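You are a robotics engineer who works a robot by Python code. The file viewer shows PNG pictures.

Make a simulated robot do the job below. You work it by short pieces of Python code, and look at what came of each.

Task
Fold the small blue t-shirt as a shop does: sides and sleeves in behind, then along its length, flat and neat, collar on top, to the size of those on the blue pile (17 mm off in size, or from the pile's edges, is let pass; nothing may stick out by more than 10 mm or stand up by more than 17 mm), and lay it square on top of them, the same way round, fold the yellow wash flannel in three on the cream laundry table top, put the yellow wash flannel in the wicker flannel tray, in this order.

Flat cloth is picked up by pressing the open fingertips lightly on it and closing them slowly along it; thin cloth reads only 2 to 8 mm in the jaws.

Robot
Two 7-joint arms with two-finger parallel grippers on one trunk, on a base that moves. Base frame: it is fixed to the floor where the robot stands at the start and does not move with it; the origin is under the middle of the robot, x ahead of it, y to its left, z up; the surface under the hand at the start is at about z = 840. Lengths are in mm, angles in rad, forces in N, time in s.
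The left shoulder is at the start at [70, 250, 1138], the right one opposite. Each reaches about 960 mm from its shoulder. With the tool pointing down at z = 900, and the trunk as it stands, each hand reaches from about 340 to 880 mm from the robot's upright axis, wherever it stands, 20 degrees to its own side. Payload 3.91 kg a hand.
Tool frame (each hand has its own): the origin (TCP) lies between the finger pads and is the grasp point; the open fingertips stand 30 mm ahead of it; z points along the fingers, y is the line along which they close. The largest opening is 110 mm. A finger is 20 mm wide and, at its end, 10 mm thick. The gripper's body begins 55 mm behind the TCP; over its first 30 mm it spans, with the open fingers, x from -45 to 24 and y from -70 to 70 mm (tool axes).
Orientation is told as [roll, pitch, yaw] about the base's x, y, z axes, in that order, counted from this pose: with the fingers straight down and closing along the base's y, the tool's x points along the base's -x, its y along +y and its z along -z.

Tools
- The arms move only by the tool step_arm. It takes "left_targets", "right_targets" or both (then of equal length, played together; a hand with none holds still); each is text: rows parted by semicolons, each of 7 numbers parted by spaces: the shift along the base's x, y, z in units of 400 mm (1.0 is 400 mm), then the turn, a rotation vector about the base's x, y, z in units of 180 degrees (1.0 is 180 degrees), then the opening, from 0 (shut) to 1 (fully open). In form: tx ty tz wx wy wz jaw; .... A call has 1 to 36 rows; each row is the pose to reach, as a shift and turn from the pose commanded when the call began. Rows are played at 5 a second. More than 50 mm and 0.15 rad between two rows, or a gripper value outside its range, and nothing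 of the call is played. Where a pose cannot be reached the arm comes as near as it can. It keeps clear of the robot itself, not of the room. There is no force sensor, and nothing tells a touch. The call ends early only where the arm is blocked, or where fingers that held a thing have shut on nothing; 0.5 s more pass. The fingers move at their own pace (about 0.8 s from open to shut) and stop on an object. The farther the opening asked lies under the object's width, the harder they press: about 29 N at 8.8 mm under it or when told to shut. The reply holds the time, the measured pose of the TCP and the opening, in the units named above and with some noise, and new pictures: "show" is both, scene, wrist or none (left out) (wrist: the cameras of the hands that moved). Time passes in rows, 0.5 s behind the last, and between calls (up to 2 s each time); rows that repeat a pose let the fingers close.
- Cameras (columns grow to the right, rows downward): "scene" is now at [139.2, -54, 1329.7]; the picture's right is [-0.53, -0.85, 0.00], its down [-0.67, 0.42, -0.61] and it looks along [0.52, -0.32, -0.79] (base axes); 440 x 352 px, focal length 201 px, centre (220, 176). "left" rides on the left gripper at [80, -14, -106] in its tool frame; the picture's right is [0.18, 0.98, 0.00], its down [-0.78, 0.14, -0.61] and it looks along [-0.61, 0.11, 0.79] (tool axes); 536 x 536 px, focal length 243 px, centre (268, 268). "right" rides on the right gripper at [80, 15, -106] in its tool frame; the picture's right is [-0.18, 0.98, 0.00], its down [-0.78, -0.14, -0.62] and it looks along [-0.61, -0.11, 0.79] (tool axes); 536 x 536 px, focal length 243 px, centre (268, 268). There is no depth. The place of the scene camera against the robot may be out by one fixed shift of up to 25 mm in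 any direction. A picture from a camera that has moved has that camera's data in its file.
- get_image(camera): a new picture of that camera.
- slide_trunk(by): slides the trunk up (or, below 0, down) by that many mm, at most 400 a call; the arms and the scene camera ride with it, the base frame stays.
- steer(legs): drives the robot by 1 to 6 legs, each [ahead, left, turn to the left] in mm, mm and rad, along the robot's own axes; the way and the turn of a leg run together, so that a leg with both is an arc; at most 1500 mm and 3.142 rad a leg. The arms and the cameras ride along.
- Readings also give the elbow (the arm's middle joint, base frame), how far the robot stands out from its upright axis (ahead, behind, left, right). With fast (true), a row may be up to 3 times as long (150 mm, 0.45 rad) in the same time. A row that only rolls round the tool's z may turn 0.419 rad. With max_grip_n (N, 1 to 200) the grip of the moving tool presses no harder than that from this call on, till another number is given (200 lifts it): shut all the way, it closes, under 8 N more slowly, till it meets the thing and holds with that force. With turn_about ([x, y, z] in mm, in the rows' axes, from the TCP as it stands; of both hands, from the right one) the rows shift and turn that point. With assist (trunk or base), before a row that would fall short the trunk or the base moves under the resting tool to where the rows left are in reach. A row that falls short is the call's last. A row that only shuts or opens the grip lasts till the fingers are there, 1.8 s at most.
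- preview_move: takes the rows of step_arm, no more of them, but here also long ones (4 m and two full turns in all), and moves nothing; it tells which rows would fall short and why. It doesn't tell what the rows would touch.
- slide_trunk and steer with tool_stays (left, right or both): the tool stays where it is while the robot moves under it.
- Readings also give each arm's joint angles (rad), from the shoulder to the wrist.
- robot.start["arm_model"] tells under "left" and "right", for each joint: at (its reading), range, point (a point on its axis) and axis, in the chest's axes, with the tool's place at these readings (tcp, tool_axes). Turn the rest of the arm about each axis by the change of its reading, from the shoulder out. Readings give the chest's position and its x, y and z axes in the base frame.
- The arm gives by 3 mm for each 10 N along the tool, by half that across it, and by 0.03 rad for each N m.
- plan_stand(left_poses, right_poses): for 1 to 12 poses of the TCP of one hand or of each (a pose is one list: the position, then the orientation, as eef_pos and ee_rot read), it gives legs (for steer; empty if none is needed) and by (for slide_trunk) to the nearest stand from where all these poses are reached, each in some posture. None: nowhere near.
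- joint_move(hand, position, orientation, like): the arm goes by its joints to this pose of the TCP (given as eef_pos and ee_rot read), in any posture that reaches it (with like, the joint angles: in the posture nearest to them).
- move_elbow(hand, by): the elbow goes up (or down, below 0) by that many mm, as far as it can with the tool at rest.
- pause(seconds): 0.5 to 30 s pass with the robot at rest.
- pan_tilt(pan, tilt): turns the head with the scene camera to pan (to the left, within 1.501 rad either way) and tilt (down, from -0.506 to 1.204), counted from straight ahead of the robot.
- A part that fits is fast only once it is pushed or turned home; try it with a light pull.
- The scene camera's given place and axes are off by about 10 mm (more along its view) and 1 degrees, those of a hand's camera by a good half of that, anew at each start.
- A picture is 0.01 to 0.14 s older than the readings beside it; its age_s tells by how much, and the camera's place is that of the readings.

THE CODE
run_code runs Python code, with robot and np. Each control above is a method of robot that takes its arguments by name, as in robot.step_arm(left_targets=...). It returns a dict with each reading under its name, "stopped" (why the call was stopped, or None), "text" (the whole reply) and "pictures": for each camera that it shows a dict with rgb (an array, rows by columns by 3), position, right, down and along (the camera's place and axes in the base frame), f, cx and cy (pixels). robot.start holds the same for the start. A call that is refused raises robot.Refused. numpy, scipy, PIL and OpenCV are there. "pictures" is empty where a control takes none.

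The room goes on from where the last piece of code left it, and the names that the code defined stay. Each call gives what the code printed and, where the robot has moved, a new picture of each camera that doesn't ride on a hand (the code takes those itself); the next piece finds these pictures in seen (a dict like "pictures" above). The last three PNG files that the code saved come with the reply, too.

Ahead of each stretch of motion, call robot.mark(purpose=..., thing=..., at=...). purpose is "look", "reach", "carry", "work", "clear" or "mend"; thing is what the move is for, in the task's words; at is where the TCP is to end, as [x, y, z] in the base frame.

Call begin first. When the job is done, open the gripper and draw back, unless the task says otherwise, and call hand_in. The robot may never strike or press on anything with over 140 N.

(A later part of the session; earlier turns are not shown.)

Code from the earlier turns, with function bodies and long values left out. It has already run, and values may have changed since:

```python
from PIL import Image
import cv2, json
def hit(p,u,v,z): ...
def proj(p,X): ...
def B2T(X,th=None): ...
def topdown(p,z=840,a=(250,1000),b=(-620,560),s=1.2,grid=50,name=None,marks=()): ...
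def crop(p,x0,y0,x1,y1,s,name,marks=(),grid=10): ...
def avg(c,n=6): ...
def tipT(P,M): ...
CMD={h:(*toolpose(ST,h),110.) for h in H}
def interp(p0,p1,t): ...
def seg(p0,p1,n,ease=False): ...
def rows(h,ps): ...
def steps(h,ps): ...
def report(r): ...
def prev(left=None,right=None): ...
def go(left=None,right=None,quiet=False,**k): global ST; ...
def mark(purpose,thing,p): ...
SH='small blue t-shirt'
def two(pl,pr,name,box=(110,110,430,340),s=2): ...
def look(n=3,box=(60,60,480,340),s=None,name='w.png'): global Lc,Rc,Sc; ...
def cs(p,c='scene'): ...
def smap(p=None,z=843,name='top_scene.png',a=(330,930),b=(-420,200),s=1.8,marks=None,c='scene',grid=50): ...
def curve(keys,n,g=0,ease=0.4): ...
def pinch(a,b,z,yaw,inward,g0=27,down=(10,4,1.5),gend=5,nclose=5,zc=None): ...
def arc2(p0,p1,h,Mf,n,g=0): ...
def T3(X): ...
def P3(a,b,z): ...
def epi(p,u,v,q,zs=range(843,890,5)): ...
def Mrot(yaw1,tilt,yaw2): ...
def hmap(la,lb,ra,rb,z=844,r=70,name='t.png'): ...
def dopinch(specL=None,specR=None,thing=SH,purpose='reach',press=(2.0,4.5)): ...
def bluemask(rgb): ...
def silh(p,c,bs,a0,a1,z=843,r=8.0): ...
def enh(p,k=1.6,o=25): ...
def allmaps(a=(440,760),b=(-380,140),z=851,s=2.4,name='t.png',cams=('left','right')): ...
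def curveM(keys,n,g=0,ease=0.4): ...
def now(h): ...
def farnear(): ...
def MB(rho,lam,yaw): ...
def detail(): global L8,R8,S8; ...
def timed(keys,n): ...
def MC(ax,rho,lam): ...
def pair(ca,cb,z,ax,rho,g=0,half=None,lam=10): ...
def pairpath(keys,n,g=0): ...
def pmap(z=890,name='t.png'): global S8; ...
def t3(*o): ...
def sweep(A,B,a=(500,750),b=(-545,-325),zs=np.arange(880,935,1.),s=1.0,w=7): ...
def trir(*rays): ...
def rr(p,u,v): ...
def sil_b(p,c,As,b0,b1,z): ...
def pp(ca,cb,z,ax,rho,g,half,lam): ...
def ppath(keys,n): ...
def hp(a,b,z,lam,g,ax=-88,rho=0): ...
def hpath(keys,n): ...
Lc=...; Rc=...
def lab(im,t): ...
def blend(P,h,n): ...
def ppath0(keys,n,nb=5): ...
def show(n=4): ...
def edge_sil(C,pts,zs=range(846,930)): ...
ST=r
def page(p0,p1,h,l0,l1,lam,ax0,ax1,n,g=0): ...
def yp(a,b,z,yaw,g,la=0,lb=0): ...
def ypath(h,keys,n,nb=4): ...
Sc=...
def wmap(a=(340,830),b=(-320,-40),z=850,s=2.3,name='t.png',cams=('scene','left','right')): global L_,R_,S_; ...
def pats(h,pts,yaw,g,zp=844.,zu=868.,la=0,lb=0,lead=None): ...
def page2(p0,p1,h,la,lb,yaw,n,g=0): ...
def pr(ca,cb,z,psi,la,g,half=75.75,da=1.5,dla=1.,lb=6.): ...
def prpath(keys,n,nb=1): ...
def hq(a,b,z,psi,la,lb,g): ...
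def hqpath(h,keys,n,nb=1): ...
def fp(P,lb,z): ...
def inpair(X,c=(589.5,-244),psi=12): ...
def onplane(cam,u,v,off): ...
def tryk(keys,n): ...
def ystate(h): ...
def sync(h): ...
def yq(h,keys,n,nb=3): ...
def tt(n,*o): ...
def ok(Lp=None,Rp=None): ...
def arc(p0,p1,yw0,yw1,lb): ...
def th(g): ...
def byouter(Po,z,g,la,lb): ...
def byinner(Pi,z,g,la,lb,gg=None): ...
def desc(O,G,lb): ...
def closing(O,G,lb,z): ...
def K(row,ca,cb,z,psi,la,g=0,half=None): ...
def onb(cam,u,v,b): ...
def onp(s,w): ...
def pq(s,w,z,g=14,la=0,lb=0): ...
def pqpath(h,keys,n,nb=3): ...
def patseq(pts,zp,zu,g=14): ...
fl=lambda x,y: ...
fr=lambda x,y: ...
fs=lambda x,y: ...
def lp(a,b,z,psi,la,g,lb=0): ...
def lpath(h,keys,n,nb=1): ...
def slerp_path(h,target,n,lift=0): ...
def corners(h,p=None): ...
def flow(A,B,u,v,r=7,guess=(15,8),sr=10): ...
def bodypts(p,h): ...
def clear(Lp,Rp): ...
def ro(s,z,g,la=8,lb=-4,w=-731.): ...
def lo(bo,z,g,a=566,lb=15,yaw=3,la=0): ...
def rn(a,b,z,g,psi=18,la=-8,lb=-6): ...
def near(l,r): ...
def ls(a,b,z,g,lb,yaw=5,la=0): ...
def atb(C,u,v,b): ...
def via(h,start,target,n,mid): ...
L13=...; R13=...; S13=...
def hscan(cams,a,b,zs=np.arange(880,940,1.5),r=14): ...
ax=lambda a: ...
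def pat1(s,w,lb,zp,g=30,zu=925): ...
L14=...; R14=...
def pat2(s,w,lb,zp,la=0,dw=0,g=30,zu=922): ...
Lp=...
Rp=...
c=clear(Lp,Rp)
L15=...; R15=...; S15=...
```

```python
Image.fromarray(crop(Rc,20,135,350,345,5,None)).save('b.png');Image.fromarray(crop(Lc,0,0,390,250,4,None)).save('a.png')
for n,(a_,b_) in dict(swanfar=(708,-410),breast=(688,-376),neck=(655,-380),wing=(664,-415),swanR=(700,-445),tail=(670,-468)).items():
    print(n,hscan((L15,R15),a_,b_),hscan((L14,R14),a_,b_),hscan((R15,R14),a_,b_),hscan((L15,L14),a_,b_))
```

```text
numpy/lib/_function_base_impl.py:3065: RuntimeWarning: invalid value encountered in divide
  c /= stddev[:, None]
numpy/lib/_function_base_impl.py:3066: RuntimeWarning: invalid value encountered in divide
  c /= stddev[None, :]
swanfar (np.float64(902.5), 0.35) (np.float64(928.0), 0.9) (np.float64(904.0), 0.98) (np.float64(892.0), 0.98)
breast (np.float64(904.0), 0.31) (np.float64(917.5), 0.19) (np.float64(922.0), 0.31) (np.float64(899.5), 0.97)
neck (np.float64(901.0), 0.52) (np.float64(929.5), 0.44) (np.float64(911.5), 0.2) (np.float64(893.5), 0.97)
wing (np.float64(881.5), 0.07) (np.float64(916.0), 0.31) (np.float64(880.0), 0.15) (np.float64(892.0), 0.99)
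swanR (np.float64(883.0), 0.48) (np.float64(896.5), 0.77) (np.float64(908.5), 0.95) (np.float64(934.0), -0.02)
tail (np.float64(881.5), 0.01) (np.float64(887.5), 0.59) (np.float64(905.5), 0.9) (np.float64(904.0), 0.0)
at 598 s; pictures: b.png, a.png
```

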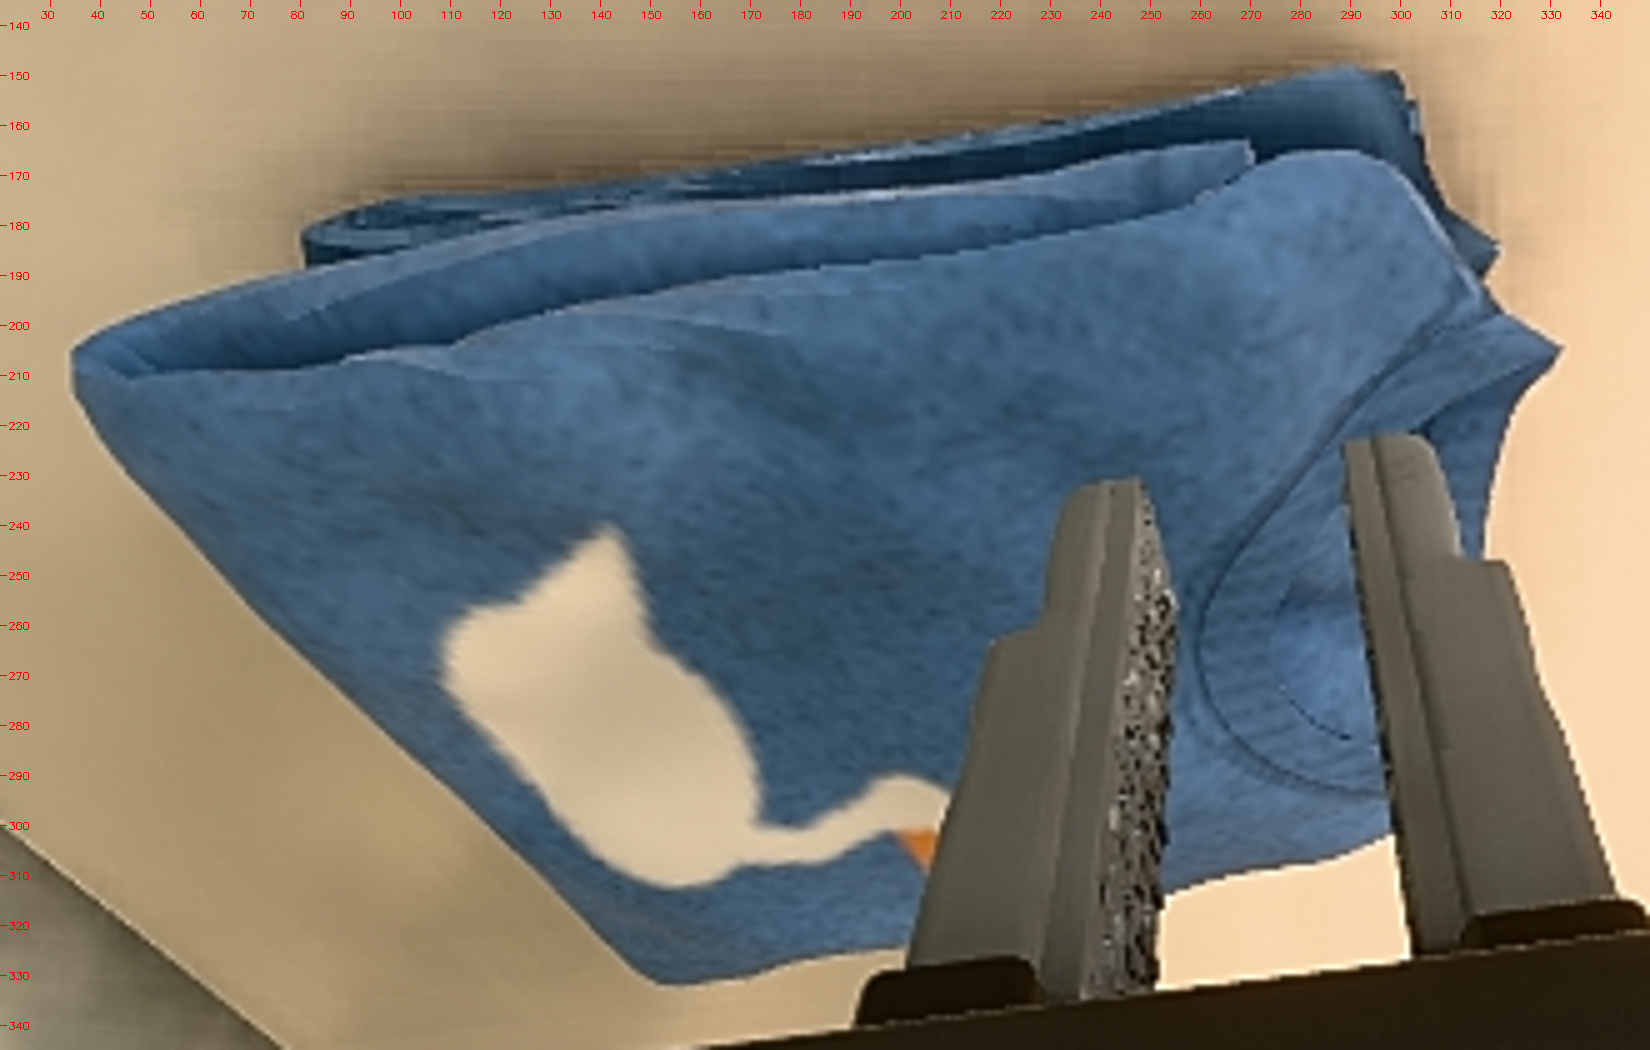

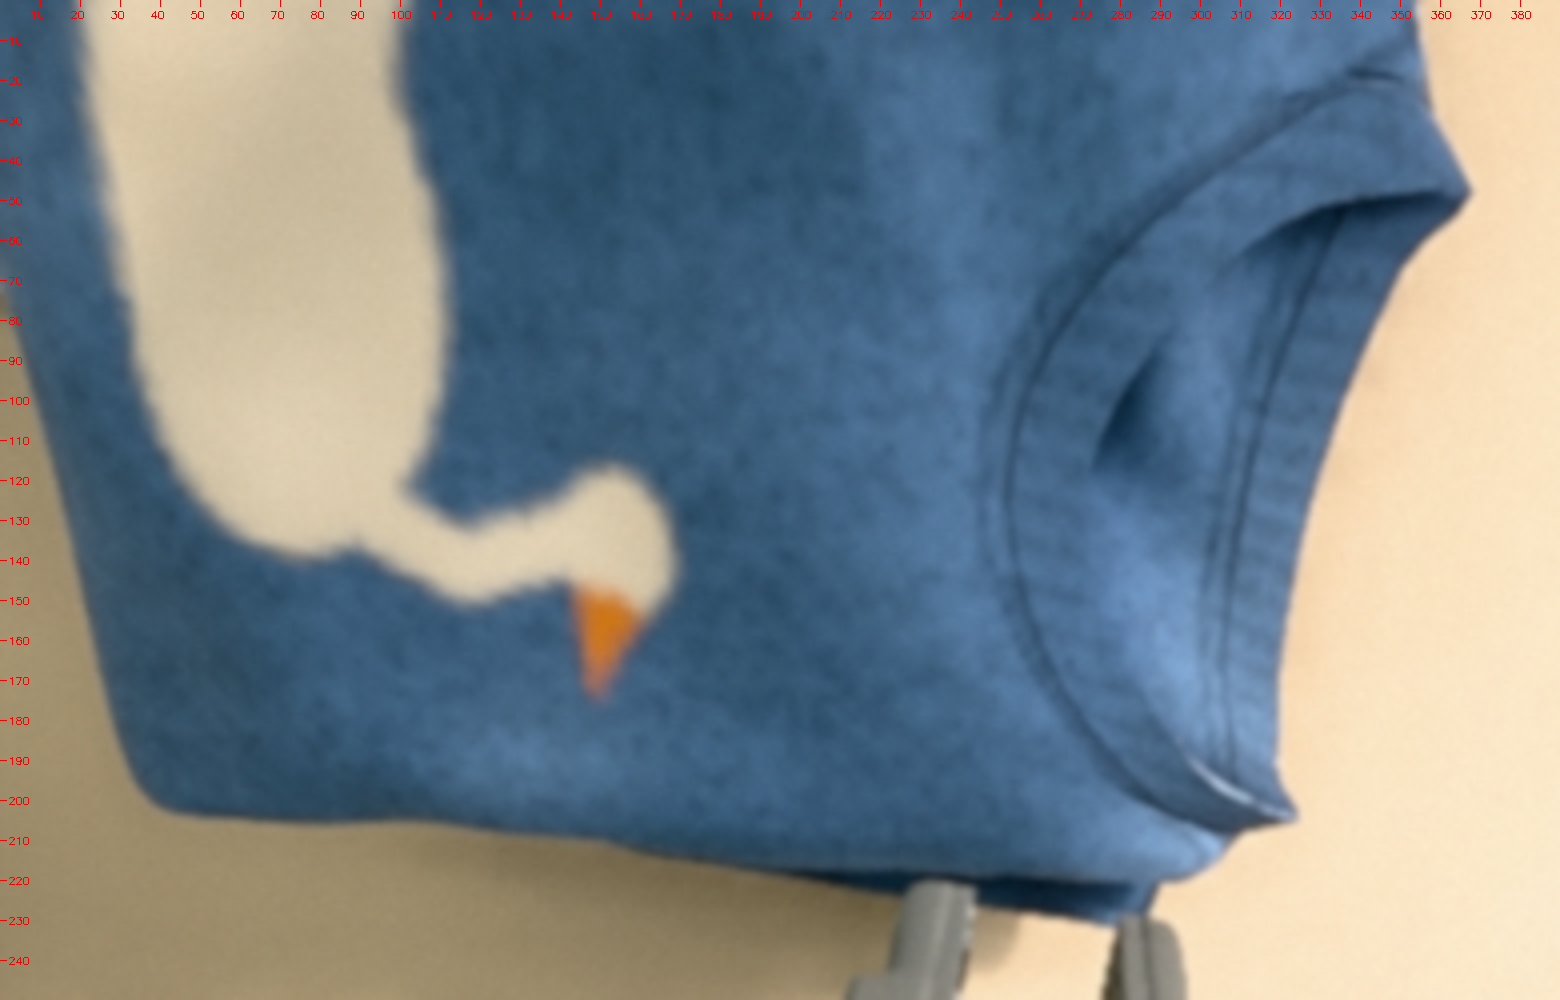

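```python
tt('throat',(L15,100,121),(R15,172,299));tt('beakbase',(L15,143,145),(R15,200,302));tt('farL',(L15,37,200),(R15,150,331));tt('breast',(L15,75,139),(R15,155,312));tt('neckR',(L15,368,48),(R15,332,204));tt('midR',(L15,352,21),(R15,316,197));tt('collar',(L15,252,125),(R15,260,266))
tt('tail',(R14,210,242),(R15,141,240));tt('farR',(R14,92,207),(R15,34.5,208));tt('neckR',(R14,428,208),(R15,332,204));tt('hemR',(R14,367,153),(R15,269,163))
tt('tail',(S15,*proj(S15,P3(668,-479,900))),(R15,141,240))
tt('pileR',(R14,385,140),(R15,294,149));tt('pilefar',(R14,136,178),(R15,81,181))
```

```text
throat [ 667.5 -388.6  903.2] [3.8, 3.8]
beakbase [ 637.5 -384.6  905.2] [3.7, 3.7]
farL [ 715.7 -311.7  898.9] [6.0, 6.0]
breast [ 685.6 -371.9  907.1] [8.1, 8.1]
neckR [ 510.9 -495.9  884.2] [1.9, 1.9]
midR [ 527.2 -503.2  885.1] [0.8, 0.8]
collar [ 570.6 -424.5  889.2] [3.7, 3.7]
tail [ 671.2 -477.9  908.9] [0.1, 0.1]
farR [ 747.5 -499.3  896.8] [0.4, 0.4]
neckR [ 514.5 -496.8  890.5] [2.8, 2.8]
hemR [ 567.4 -529.8  883.3] [0.4, 0.4]
tail [ 668.3 -477.5  906.4] [3.8, 3.8]
pileR [ 546.  -529.5  857.5] [0.7, 0.7]
pilefar [ 734.3 -498.2  852.6] [0.3, 0.3]
at 598 s; pictures: none, as the robot has not moved
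```

```python
def pat3(s,w,zp,g=40,lb=0): return [pq(s,w,z,g,0,lb) for z in (zp+19,zp+7,zp+2,zp,zp,zp+12)]
Rp=[pq(572,-76,950,30,0,-9),pq(612,-64,946,38,0,-7),pq(655,-50,938,40,0,-4),pq(686,-42,926,40,0,-2)]+pat3(692,-40,892.5)+[pq(692,-33,920,40),pq(692,-12,921,40)]+pat3(692,-3,892.5)+[pq(692,4,920,40),pq(692,26,921,40)]+pat3(692,34,892.5)+[pq(690,30,922,40),pq(668,10,930,40),pq(640,-14,930,40),pq(625,-28,924,40)]
Lp=slerp_path('left',yp(560,-235,945,91,24,0,30),7,6);Lp+=[Lp[-1]]*(len(Rp)-7)
c=clear(Lp,Rp);print(c)
if min(c)>25 and ok(Lp,Rp):
    mark('work',SH,Rp[23]);go(Lp,Rp)
    show(6);L16,R16,S16=cs(Lc,'left'),cs(Rc,'right'),cs(Sc)
    wmap(a=(460,790),b=(-560,-280),z=900,s=1.9,name='t.png')
```

```text
[62, 71, 80, 103, 131, 158, 171, 172, 172, 169, 159, 138, 131, 135, 136, 137, 137, 133, 122, 101, 96, 100, 103, 104, 104, 98, 97, 115, 138, 152]
left 30 [30.193  0.064]
right 30 [47.039  0.052]
every row is in reach
left tip [ 558.1 -233.8  946.3] cmd [ 560. -235.  945.] roterr [0.3 0.2 0.3] gap 22.1 q [ 1.63  0.56 -2.18  1.98 -1.63  0.51 -0.21]
right tip [ 629.7 -449.8  925. ] cmd [ 631.5 -451.   924. ] roterr [ 0.1 -0.1  0.2] gap 40.9 q [ 0.79  0.64 -1.01  1.82 -2.15  1.72  2.34]
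t 605.5 stopped None chest [-34.6, -284.3, 1324.5]
at 606 s; pictures: scene, w.png, t.png
```

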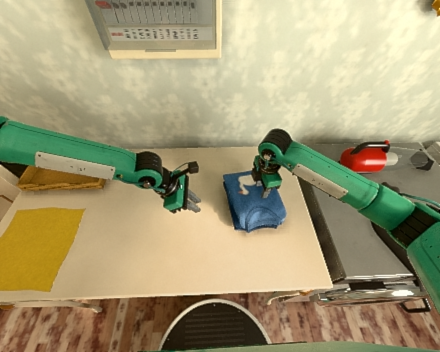

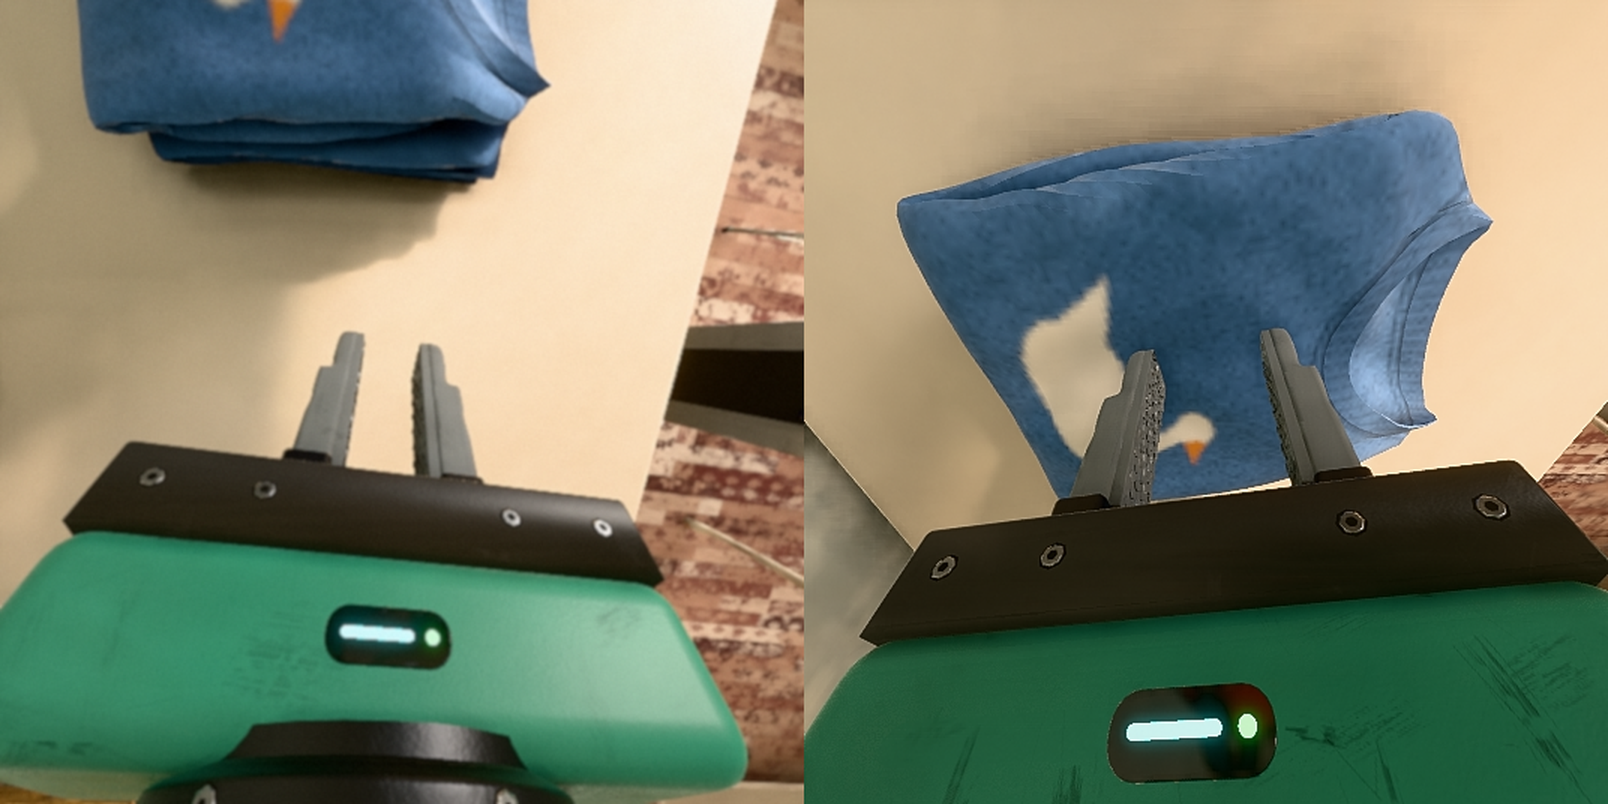

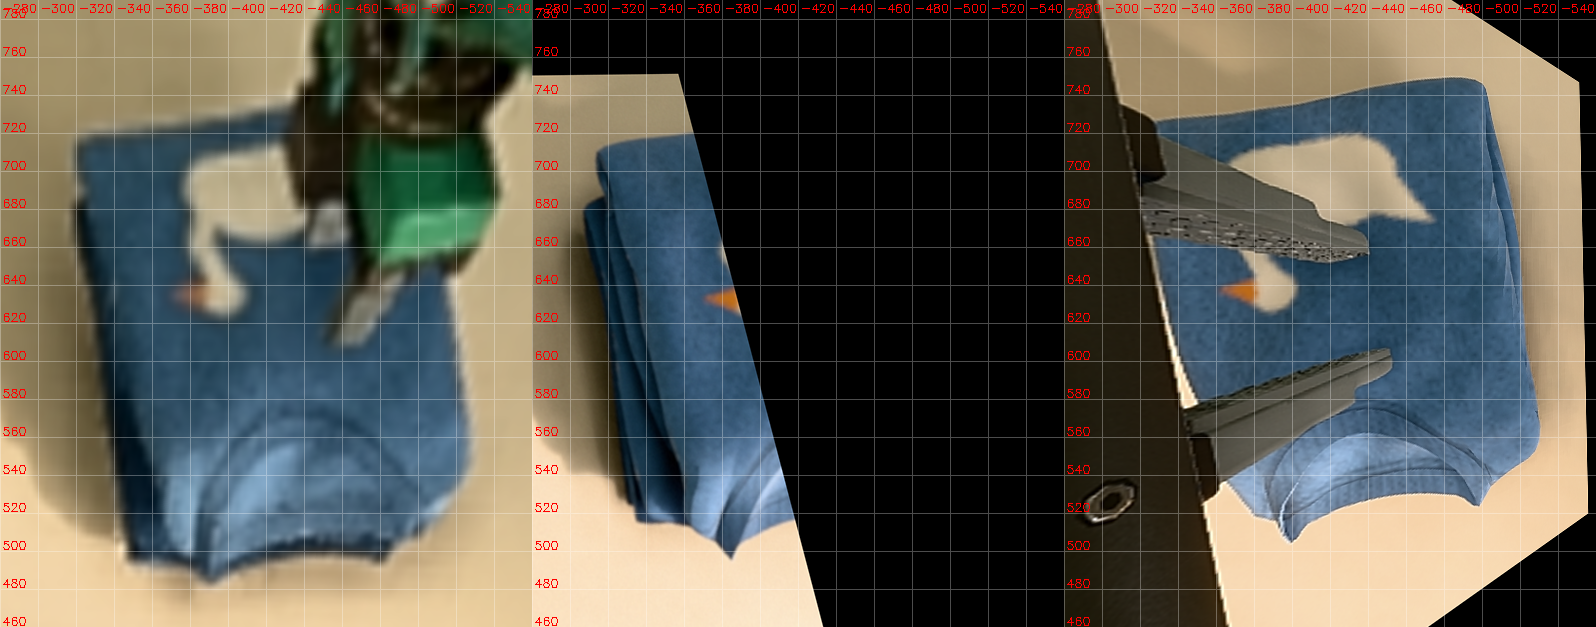

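```python
tt('beak',(L16,185.5,27),(R16,259.5,310));tt('neckL',(L16,367,57),(R16,421,280));tt('beak s',(L16,185.5,27),(S16,*proj(S16,P3(635,-369,900))))
tt('tail',(S16,*proj(S16,P3(668,-479,900))),(R16,201,183))
Image.fromarray(crop(Lc,40,0,380,140,5,None)).save('a.png');Image.fromarray(crop(Rc,50,60,470,340,4,None)).save('b.png')
for n,uv in [('topedge',(100,82)),('topedge',(180,81)),('topedge',(260,82)),('topedge',(320,83)),('farL',(65,85)),('hemedge',(130,96)),('hemedge',(200,95)),('hemedge',(260,90)),('pile',(120,105)),('pile',(220,107)),('pile',(320,110))]:
    print(n,[T3(hit(L16,*uv,z)).round(0) for z in (875,885,895,905)])
```

```text
beak [ 634.5 -367.8  904.6] [3.4, 3.4]
neckL [ 494.3 -390.5  890. ] [2.0, 2.0]
beak s [ 631.3 -368.1  905. ] [0.5, 0.5]
tail [ 670.9 -477.6  900.5] [3.1, 3.1]
topedge [array([ 701., -332.,  875.]), array([ 695., -328.,  885.]), array([ 689., -324.,  895.]), array([ 684., -320.,  905.])]
topedge [array([ 640., -347.,  875.]), array([ 637., -342.,  885.]), array([ 634., -338.,  895.]), array([ 630., -333.,  905.])]
topedge [array([ 575., -362.,  875.]), array([ 574., -356.,  885.]), array([ 574., -351.,  895.]), array([ 574., -346.,  905.])]
topedge [array([ 524., -373.,  875.]), array([ 526., -367.,  885.]), array([ 527., -361.,  895.]), array([ 529., -356.,  905.])]
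farL [array([ 727., -324.,  875.]), array([ 720., -320.,  885.]), array([ 713., -316.,  895.]), array([ 706., -313.,  905.])]
hemedge [array([ 677., -327.,  875.]), array([ 673., -323.,  885.]), array([ 668., -319.,  895.]), array([ 663., -316.,  905.])]
hemedge [array([ 622., -340.,  875.]), array([ 620., -336.,  885.]), array([ 618., -332.,  895.]), array([ 615., -327.,  905.])]
hemedge [array([ 574., -356.,  875.]), array([ 574., -350.,  885.]), array([ 573., -346.,  895.]), array([ 573., -340.,  905.])]
pile [array([ 684., -318.,  875.]), array([ 680., -315.,  885.]), array([ 674., -312.,  895.]), array([ 669., -308.,  905.])]
pile [array([ 605., -335.,  875.]), array([ 603., -331.,  885.]), array([ 602., -327.,  895.]), array([ 600., -322.,  905.])]
pile [array([ 519., -352.,  875.]), array([ 521., -347.,  885.]), array([ 523., -342.,  895.]), array([ 525., -337.,  905.])]
at 606 s; pictures: a.png, b.png
```

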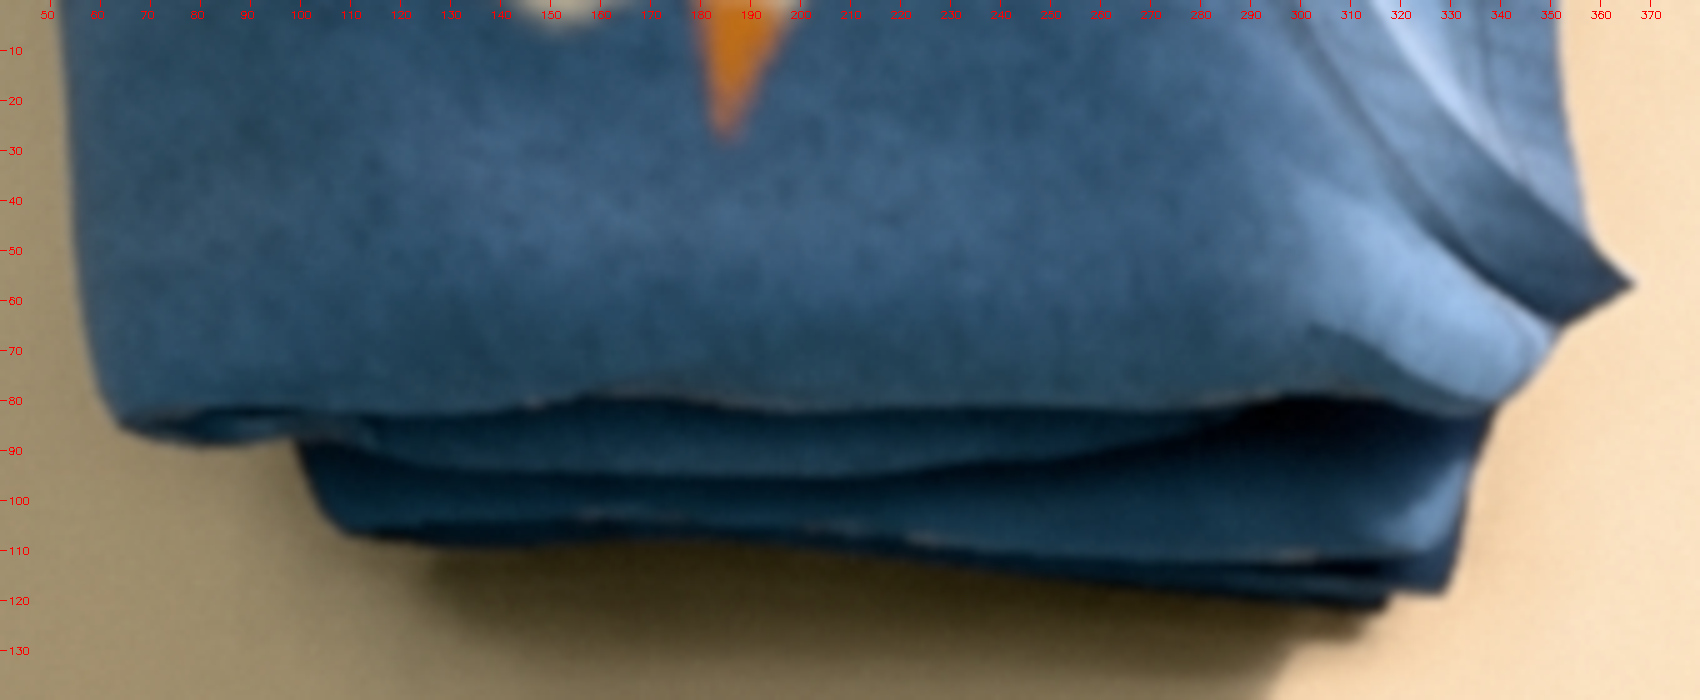

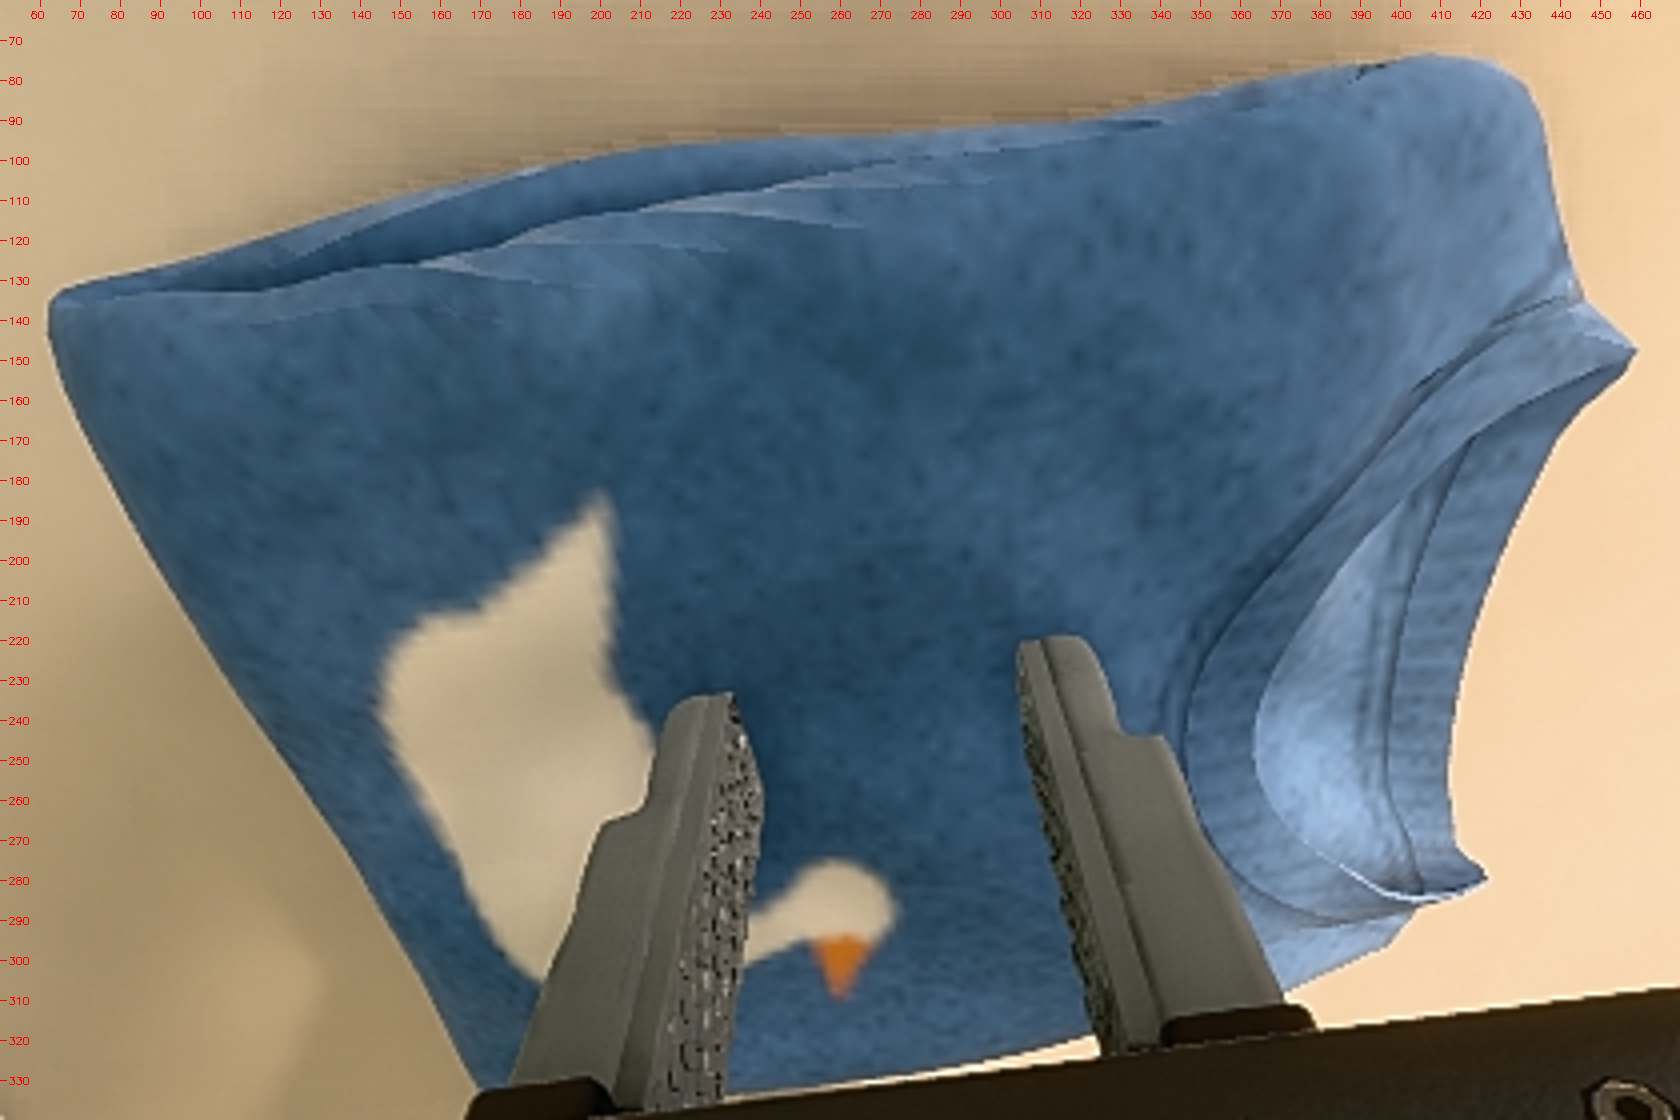

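```python
Rp=pat3(620,-30,893)+[pq(620,-22,920,40),pq(620,8,922,40),pq(620,38,920,40)]+pat3(620,45,893)+[pq(620,42,922,40),pq(618,25,945,40,0,-3),pq(614,-10,965,36,0,-7),pq(608,-50,975,32,0,-12),pq(604,-75,975,30,0,-16)]
c=clear([CMD['left']]*len(Rp),Rp);print(c)
if min(c)>25 and ok(None,Rp):
    mark('work',SH,Rp[12]);go(None,Rp)
    show(6);L17,R17,S17=cs(Lc,'left'),cs(Rc,'right'),cs(Sc)
    wmap(a=(460,790),b=(-560,-280),z=898,s=1.9,name='t.png')
    Image.fromarray(crop(Lc,40,0,380,140,5,None)).save('a.png')
```

```text
[156, 159, 160, 161, 161, 158, 147, 117, 88, 84, 89, 92, 93, 93, 87, 84, 106, 148, 195, 225]
right 20 [44.067  0.087]
every row is in reach
left tip [ 558.6 -233.8  945.4] cmd [ 560. -235.  945.] roterr [0.3 0.2 0.3] gap 22.1 q [ 1.63  0.56 -2.18  1.97 -1.63  0.51 -0.22]
right tip [ 617.9 -500.4  976.3] cmd [ 618.8 -501.   975. ] roterr [ 0.3 -0.3  0.1] gap 29.2 q [ 0.7   0.83 -0.78  1.88 -1.85  1.62  2.18]
t 610.1 stopped None chest [-34.6, -284.3, 1324.5]
at 610 s; pictures: scene, w.png, t.png, a.png
```

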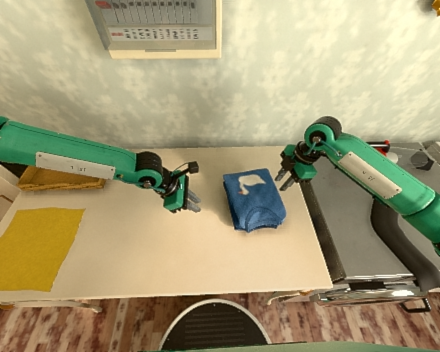

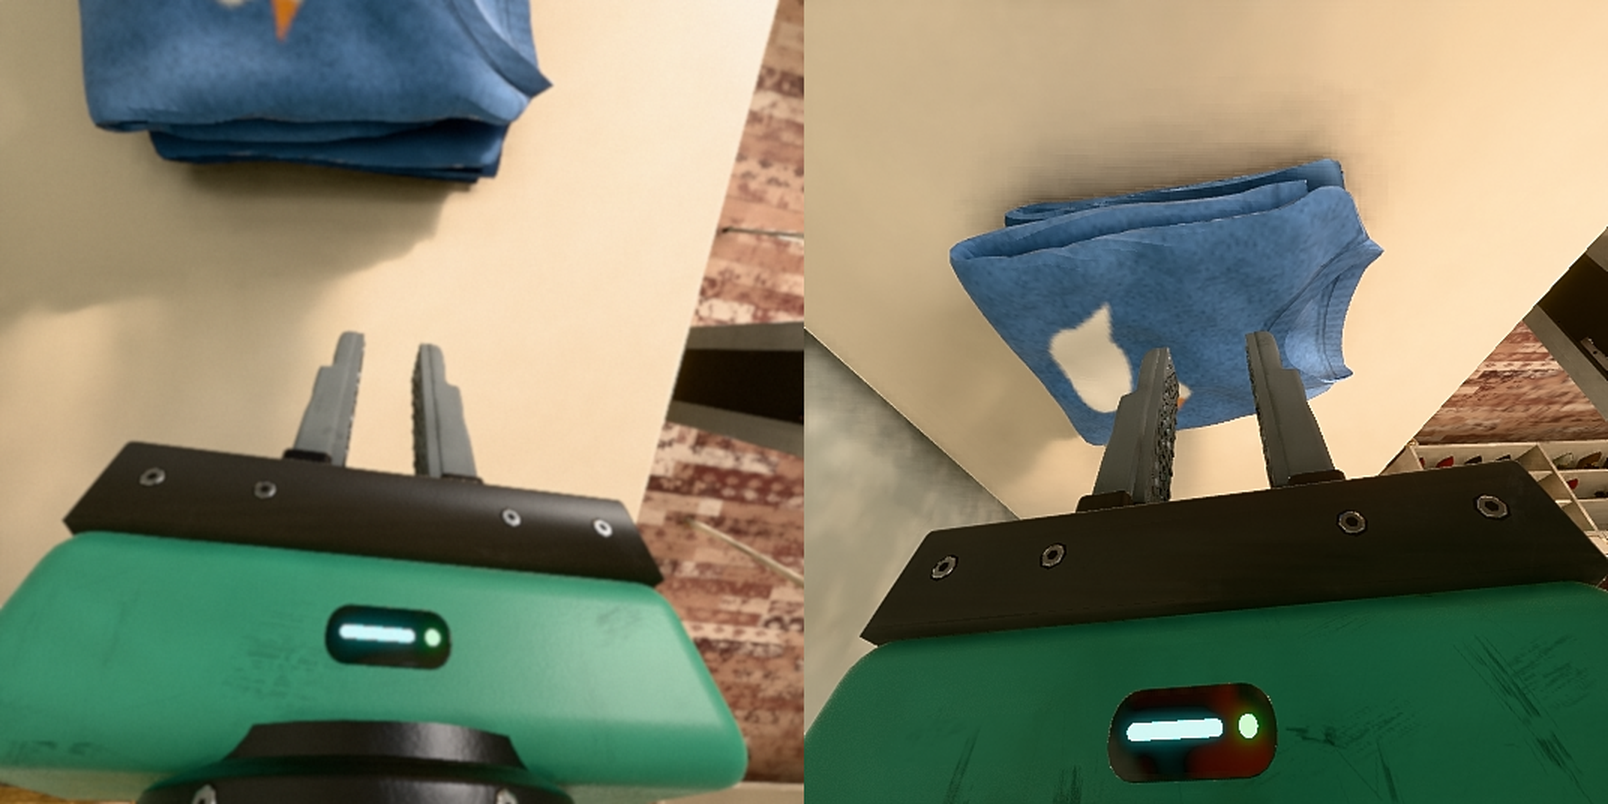

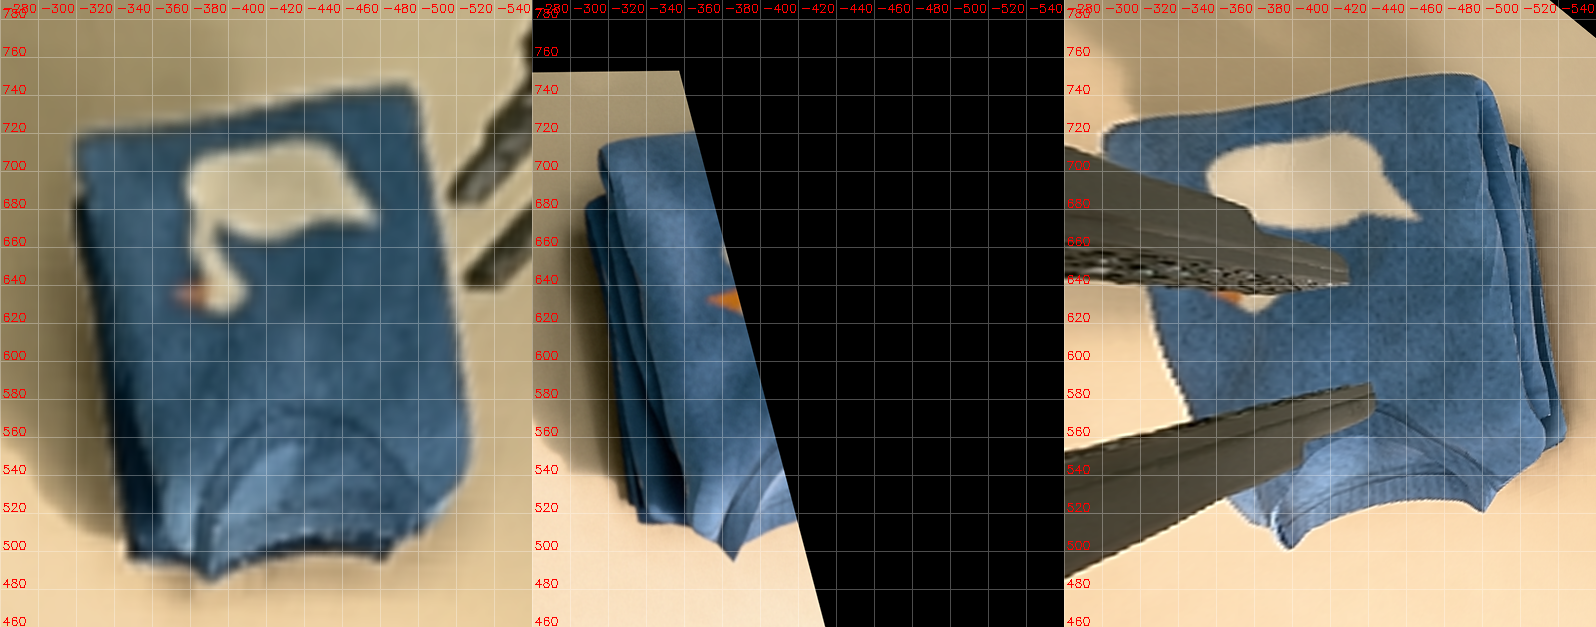

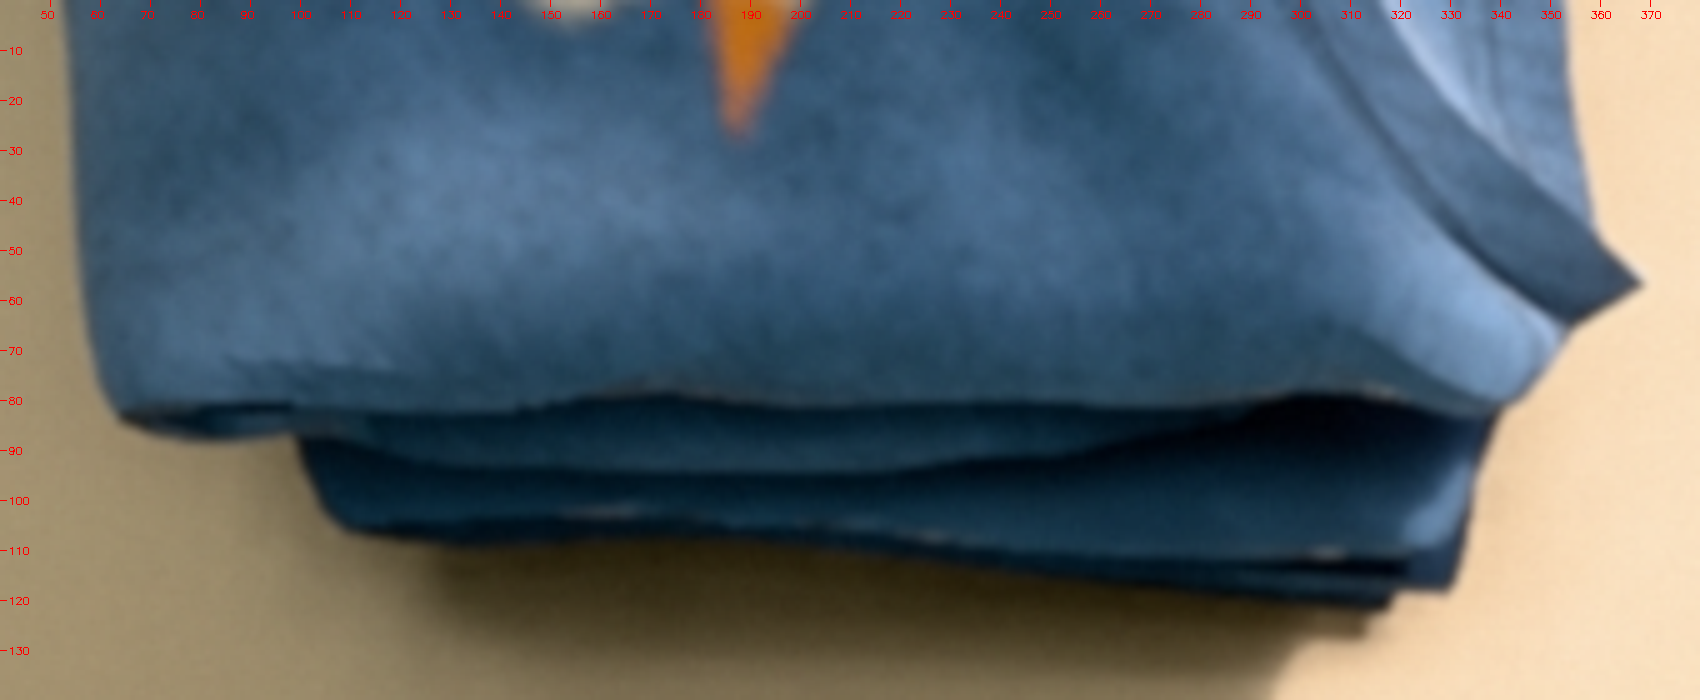

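```python
pics={k:v for k,v in list(globals().items()) if isinstance(v,dict) and 'rgb' in v and 'along' in v}
for k,v in pics.items():
    if v['rgb'].shape[1]==440:
        al=np.array(v['along']);d=B2T(al*1000)[:2]
        print(k,T3(np.array(v['position'])).round(),round(float(np.degrees(np.arctan2(d[1],d[0])))),round(float(np.degrees(np.arcsin(-al[2])))))
print({k:v for k,v in ST.items() if k not in('text','pictures')})
```

```text
S [ 149.    9. 1330.] -7 52
S1 [ 203. -119. 1330.] -2 52
Sc [ 237. -275. 1516.] -2 52
Sq [ 246. -291. 1330.] -2 53
S8 [ 236. -276. 1330.] -2 52
S9 [ 246. -292. 1517.] -2 53
Sq9 [ 213. -132. 1329.] -2 53
Spile [ 237. -274. 1330.] -2 52
S_ [ 247. -289. 1517.] -2 53
S6 [ 246. -291. 1330.] -2 53
Spile2 [ 238. -274. 1330.] -2 52
Spile3 [ 238. -274. 1509.] -2 52
Sx [ 237. -277. 1510.] -2 52
S0 [ 246. -291. 1511.] -2 53
S13 [ 248. -291. 1517.] -2 53
S14 [ 248. -291. 1515.] -2 53
S15 [ 247. -291. 1518.] -2 53
S16 [ 247. -289. 1517.] -2 53
S17 [ 247. -289. 1517.] -2 53
{'stopped': None, 't': 610.1, 'left_eef_pos': [416.0, -432.3, 971.4], 'left_ee_rot': [0.014, 0.519, 1.167], 'left_finger_gap': 22.1, 'left_joint angles': [1.63, 0.562, -2.178, 1.972, -1.632, 0.513, -0.215], 'left_elbow': [523.0, -38.1, 1334.0], 'right_eef_pos': [350.0, -720.9, 1005.1], 'right_ee_rot': [-0.011, -0.283, 1.339], 'right_finger_gap': 29.2, 'right_joint angles': [0.698, 0.829, -0.775, 1.878, -1.852, 1.62, 2.183], 'right_elbow': [-15.0, -877.1, 1119.1], "right joints allow a turn about the tool's z of": [0.873, -5.236], 'trunk travel left (down, up)': [-760.0, 180.0], 'robot x, y, heading': [-37.6, -281.9, -0.414], 'stands out': [600.0, 290.0, 530.0, 620.0], 'chest position': [-34.6, -284.3, 1324.5], 'chest axes': [[0.9155, -0.4023, -0.0039], [0.4023, 0.9155, 0.0002], [0.0035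, -0.0018, 1.0]], 'head pan, tilt': [-0.052, 0.911]}
at 610 s; pictures: none, as the robot has not moved
```

```python
robot.mark(purpose='look',thing='yellow wash flannel',at=[round(float(v),1) for v in CMD['left'][0]])
r=robot.pan_tilt(pan=1.0,tilt=0.8);ST=r
Sl=cs(avg('scene',6));Image.fromarray(Sl['rgb']).resize((1320,1056),Image.LANCZOS).save('a.png')
Image.fromarray(np.hstack([topdown(Sl,z=0,a=(-400,1000),b=(-200,1100),s=0.6,grid=100),topdown(Sl,z=841,a=(-400,1000),b=(-200,1100),s=0.6,grid=100)])).save('t.png')
```

```text
at 612 s; pictures: scene, a.png, t.png
```

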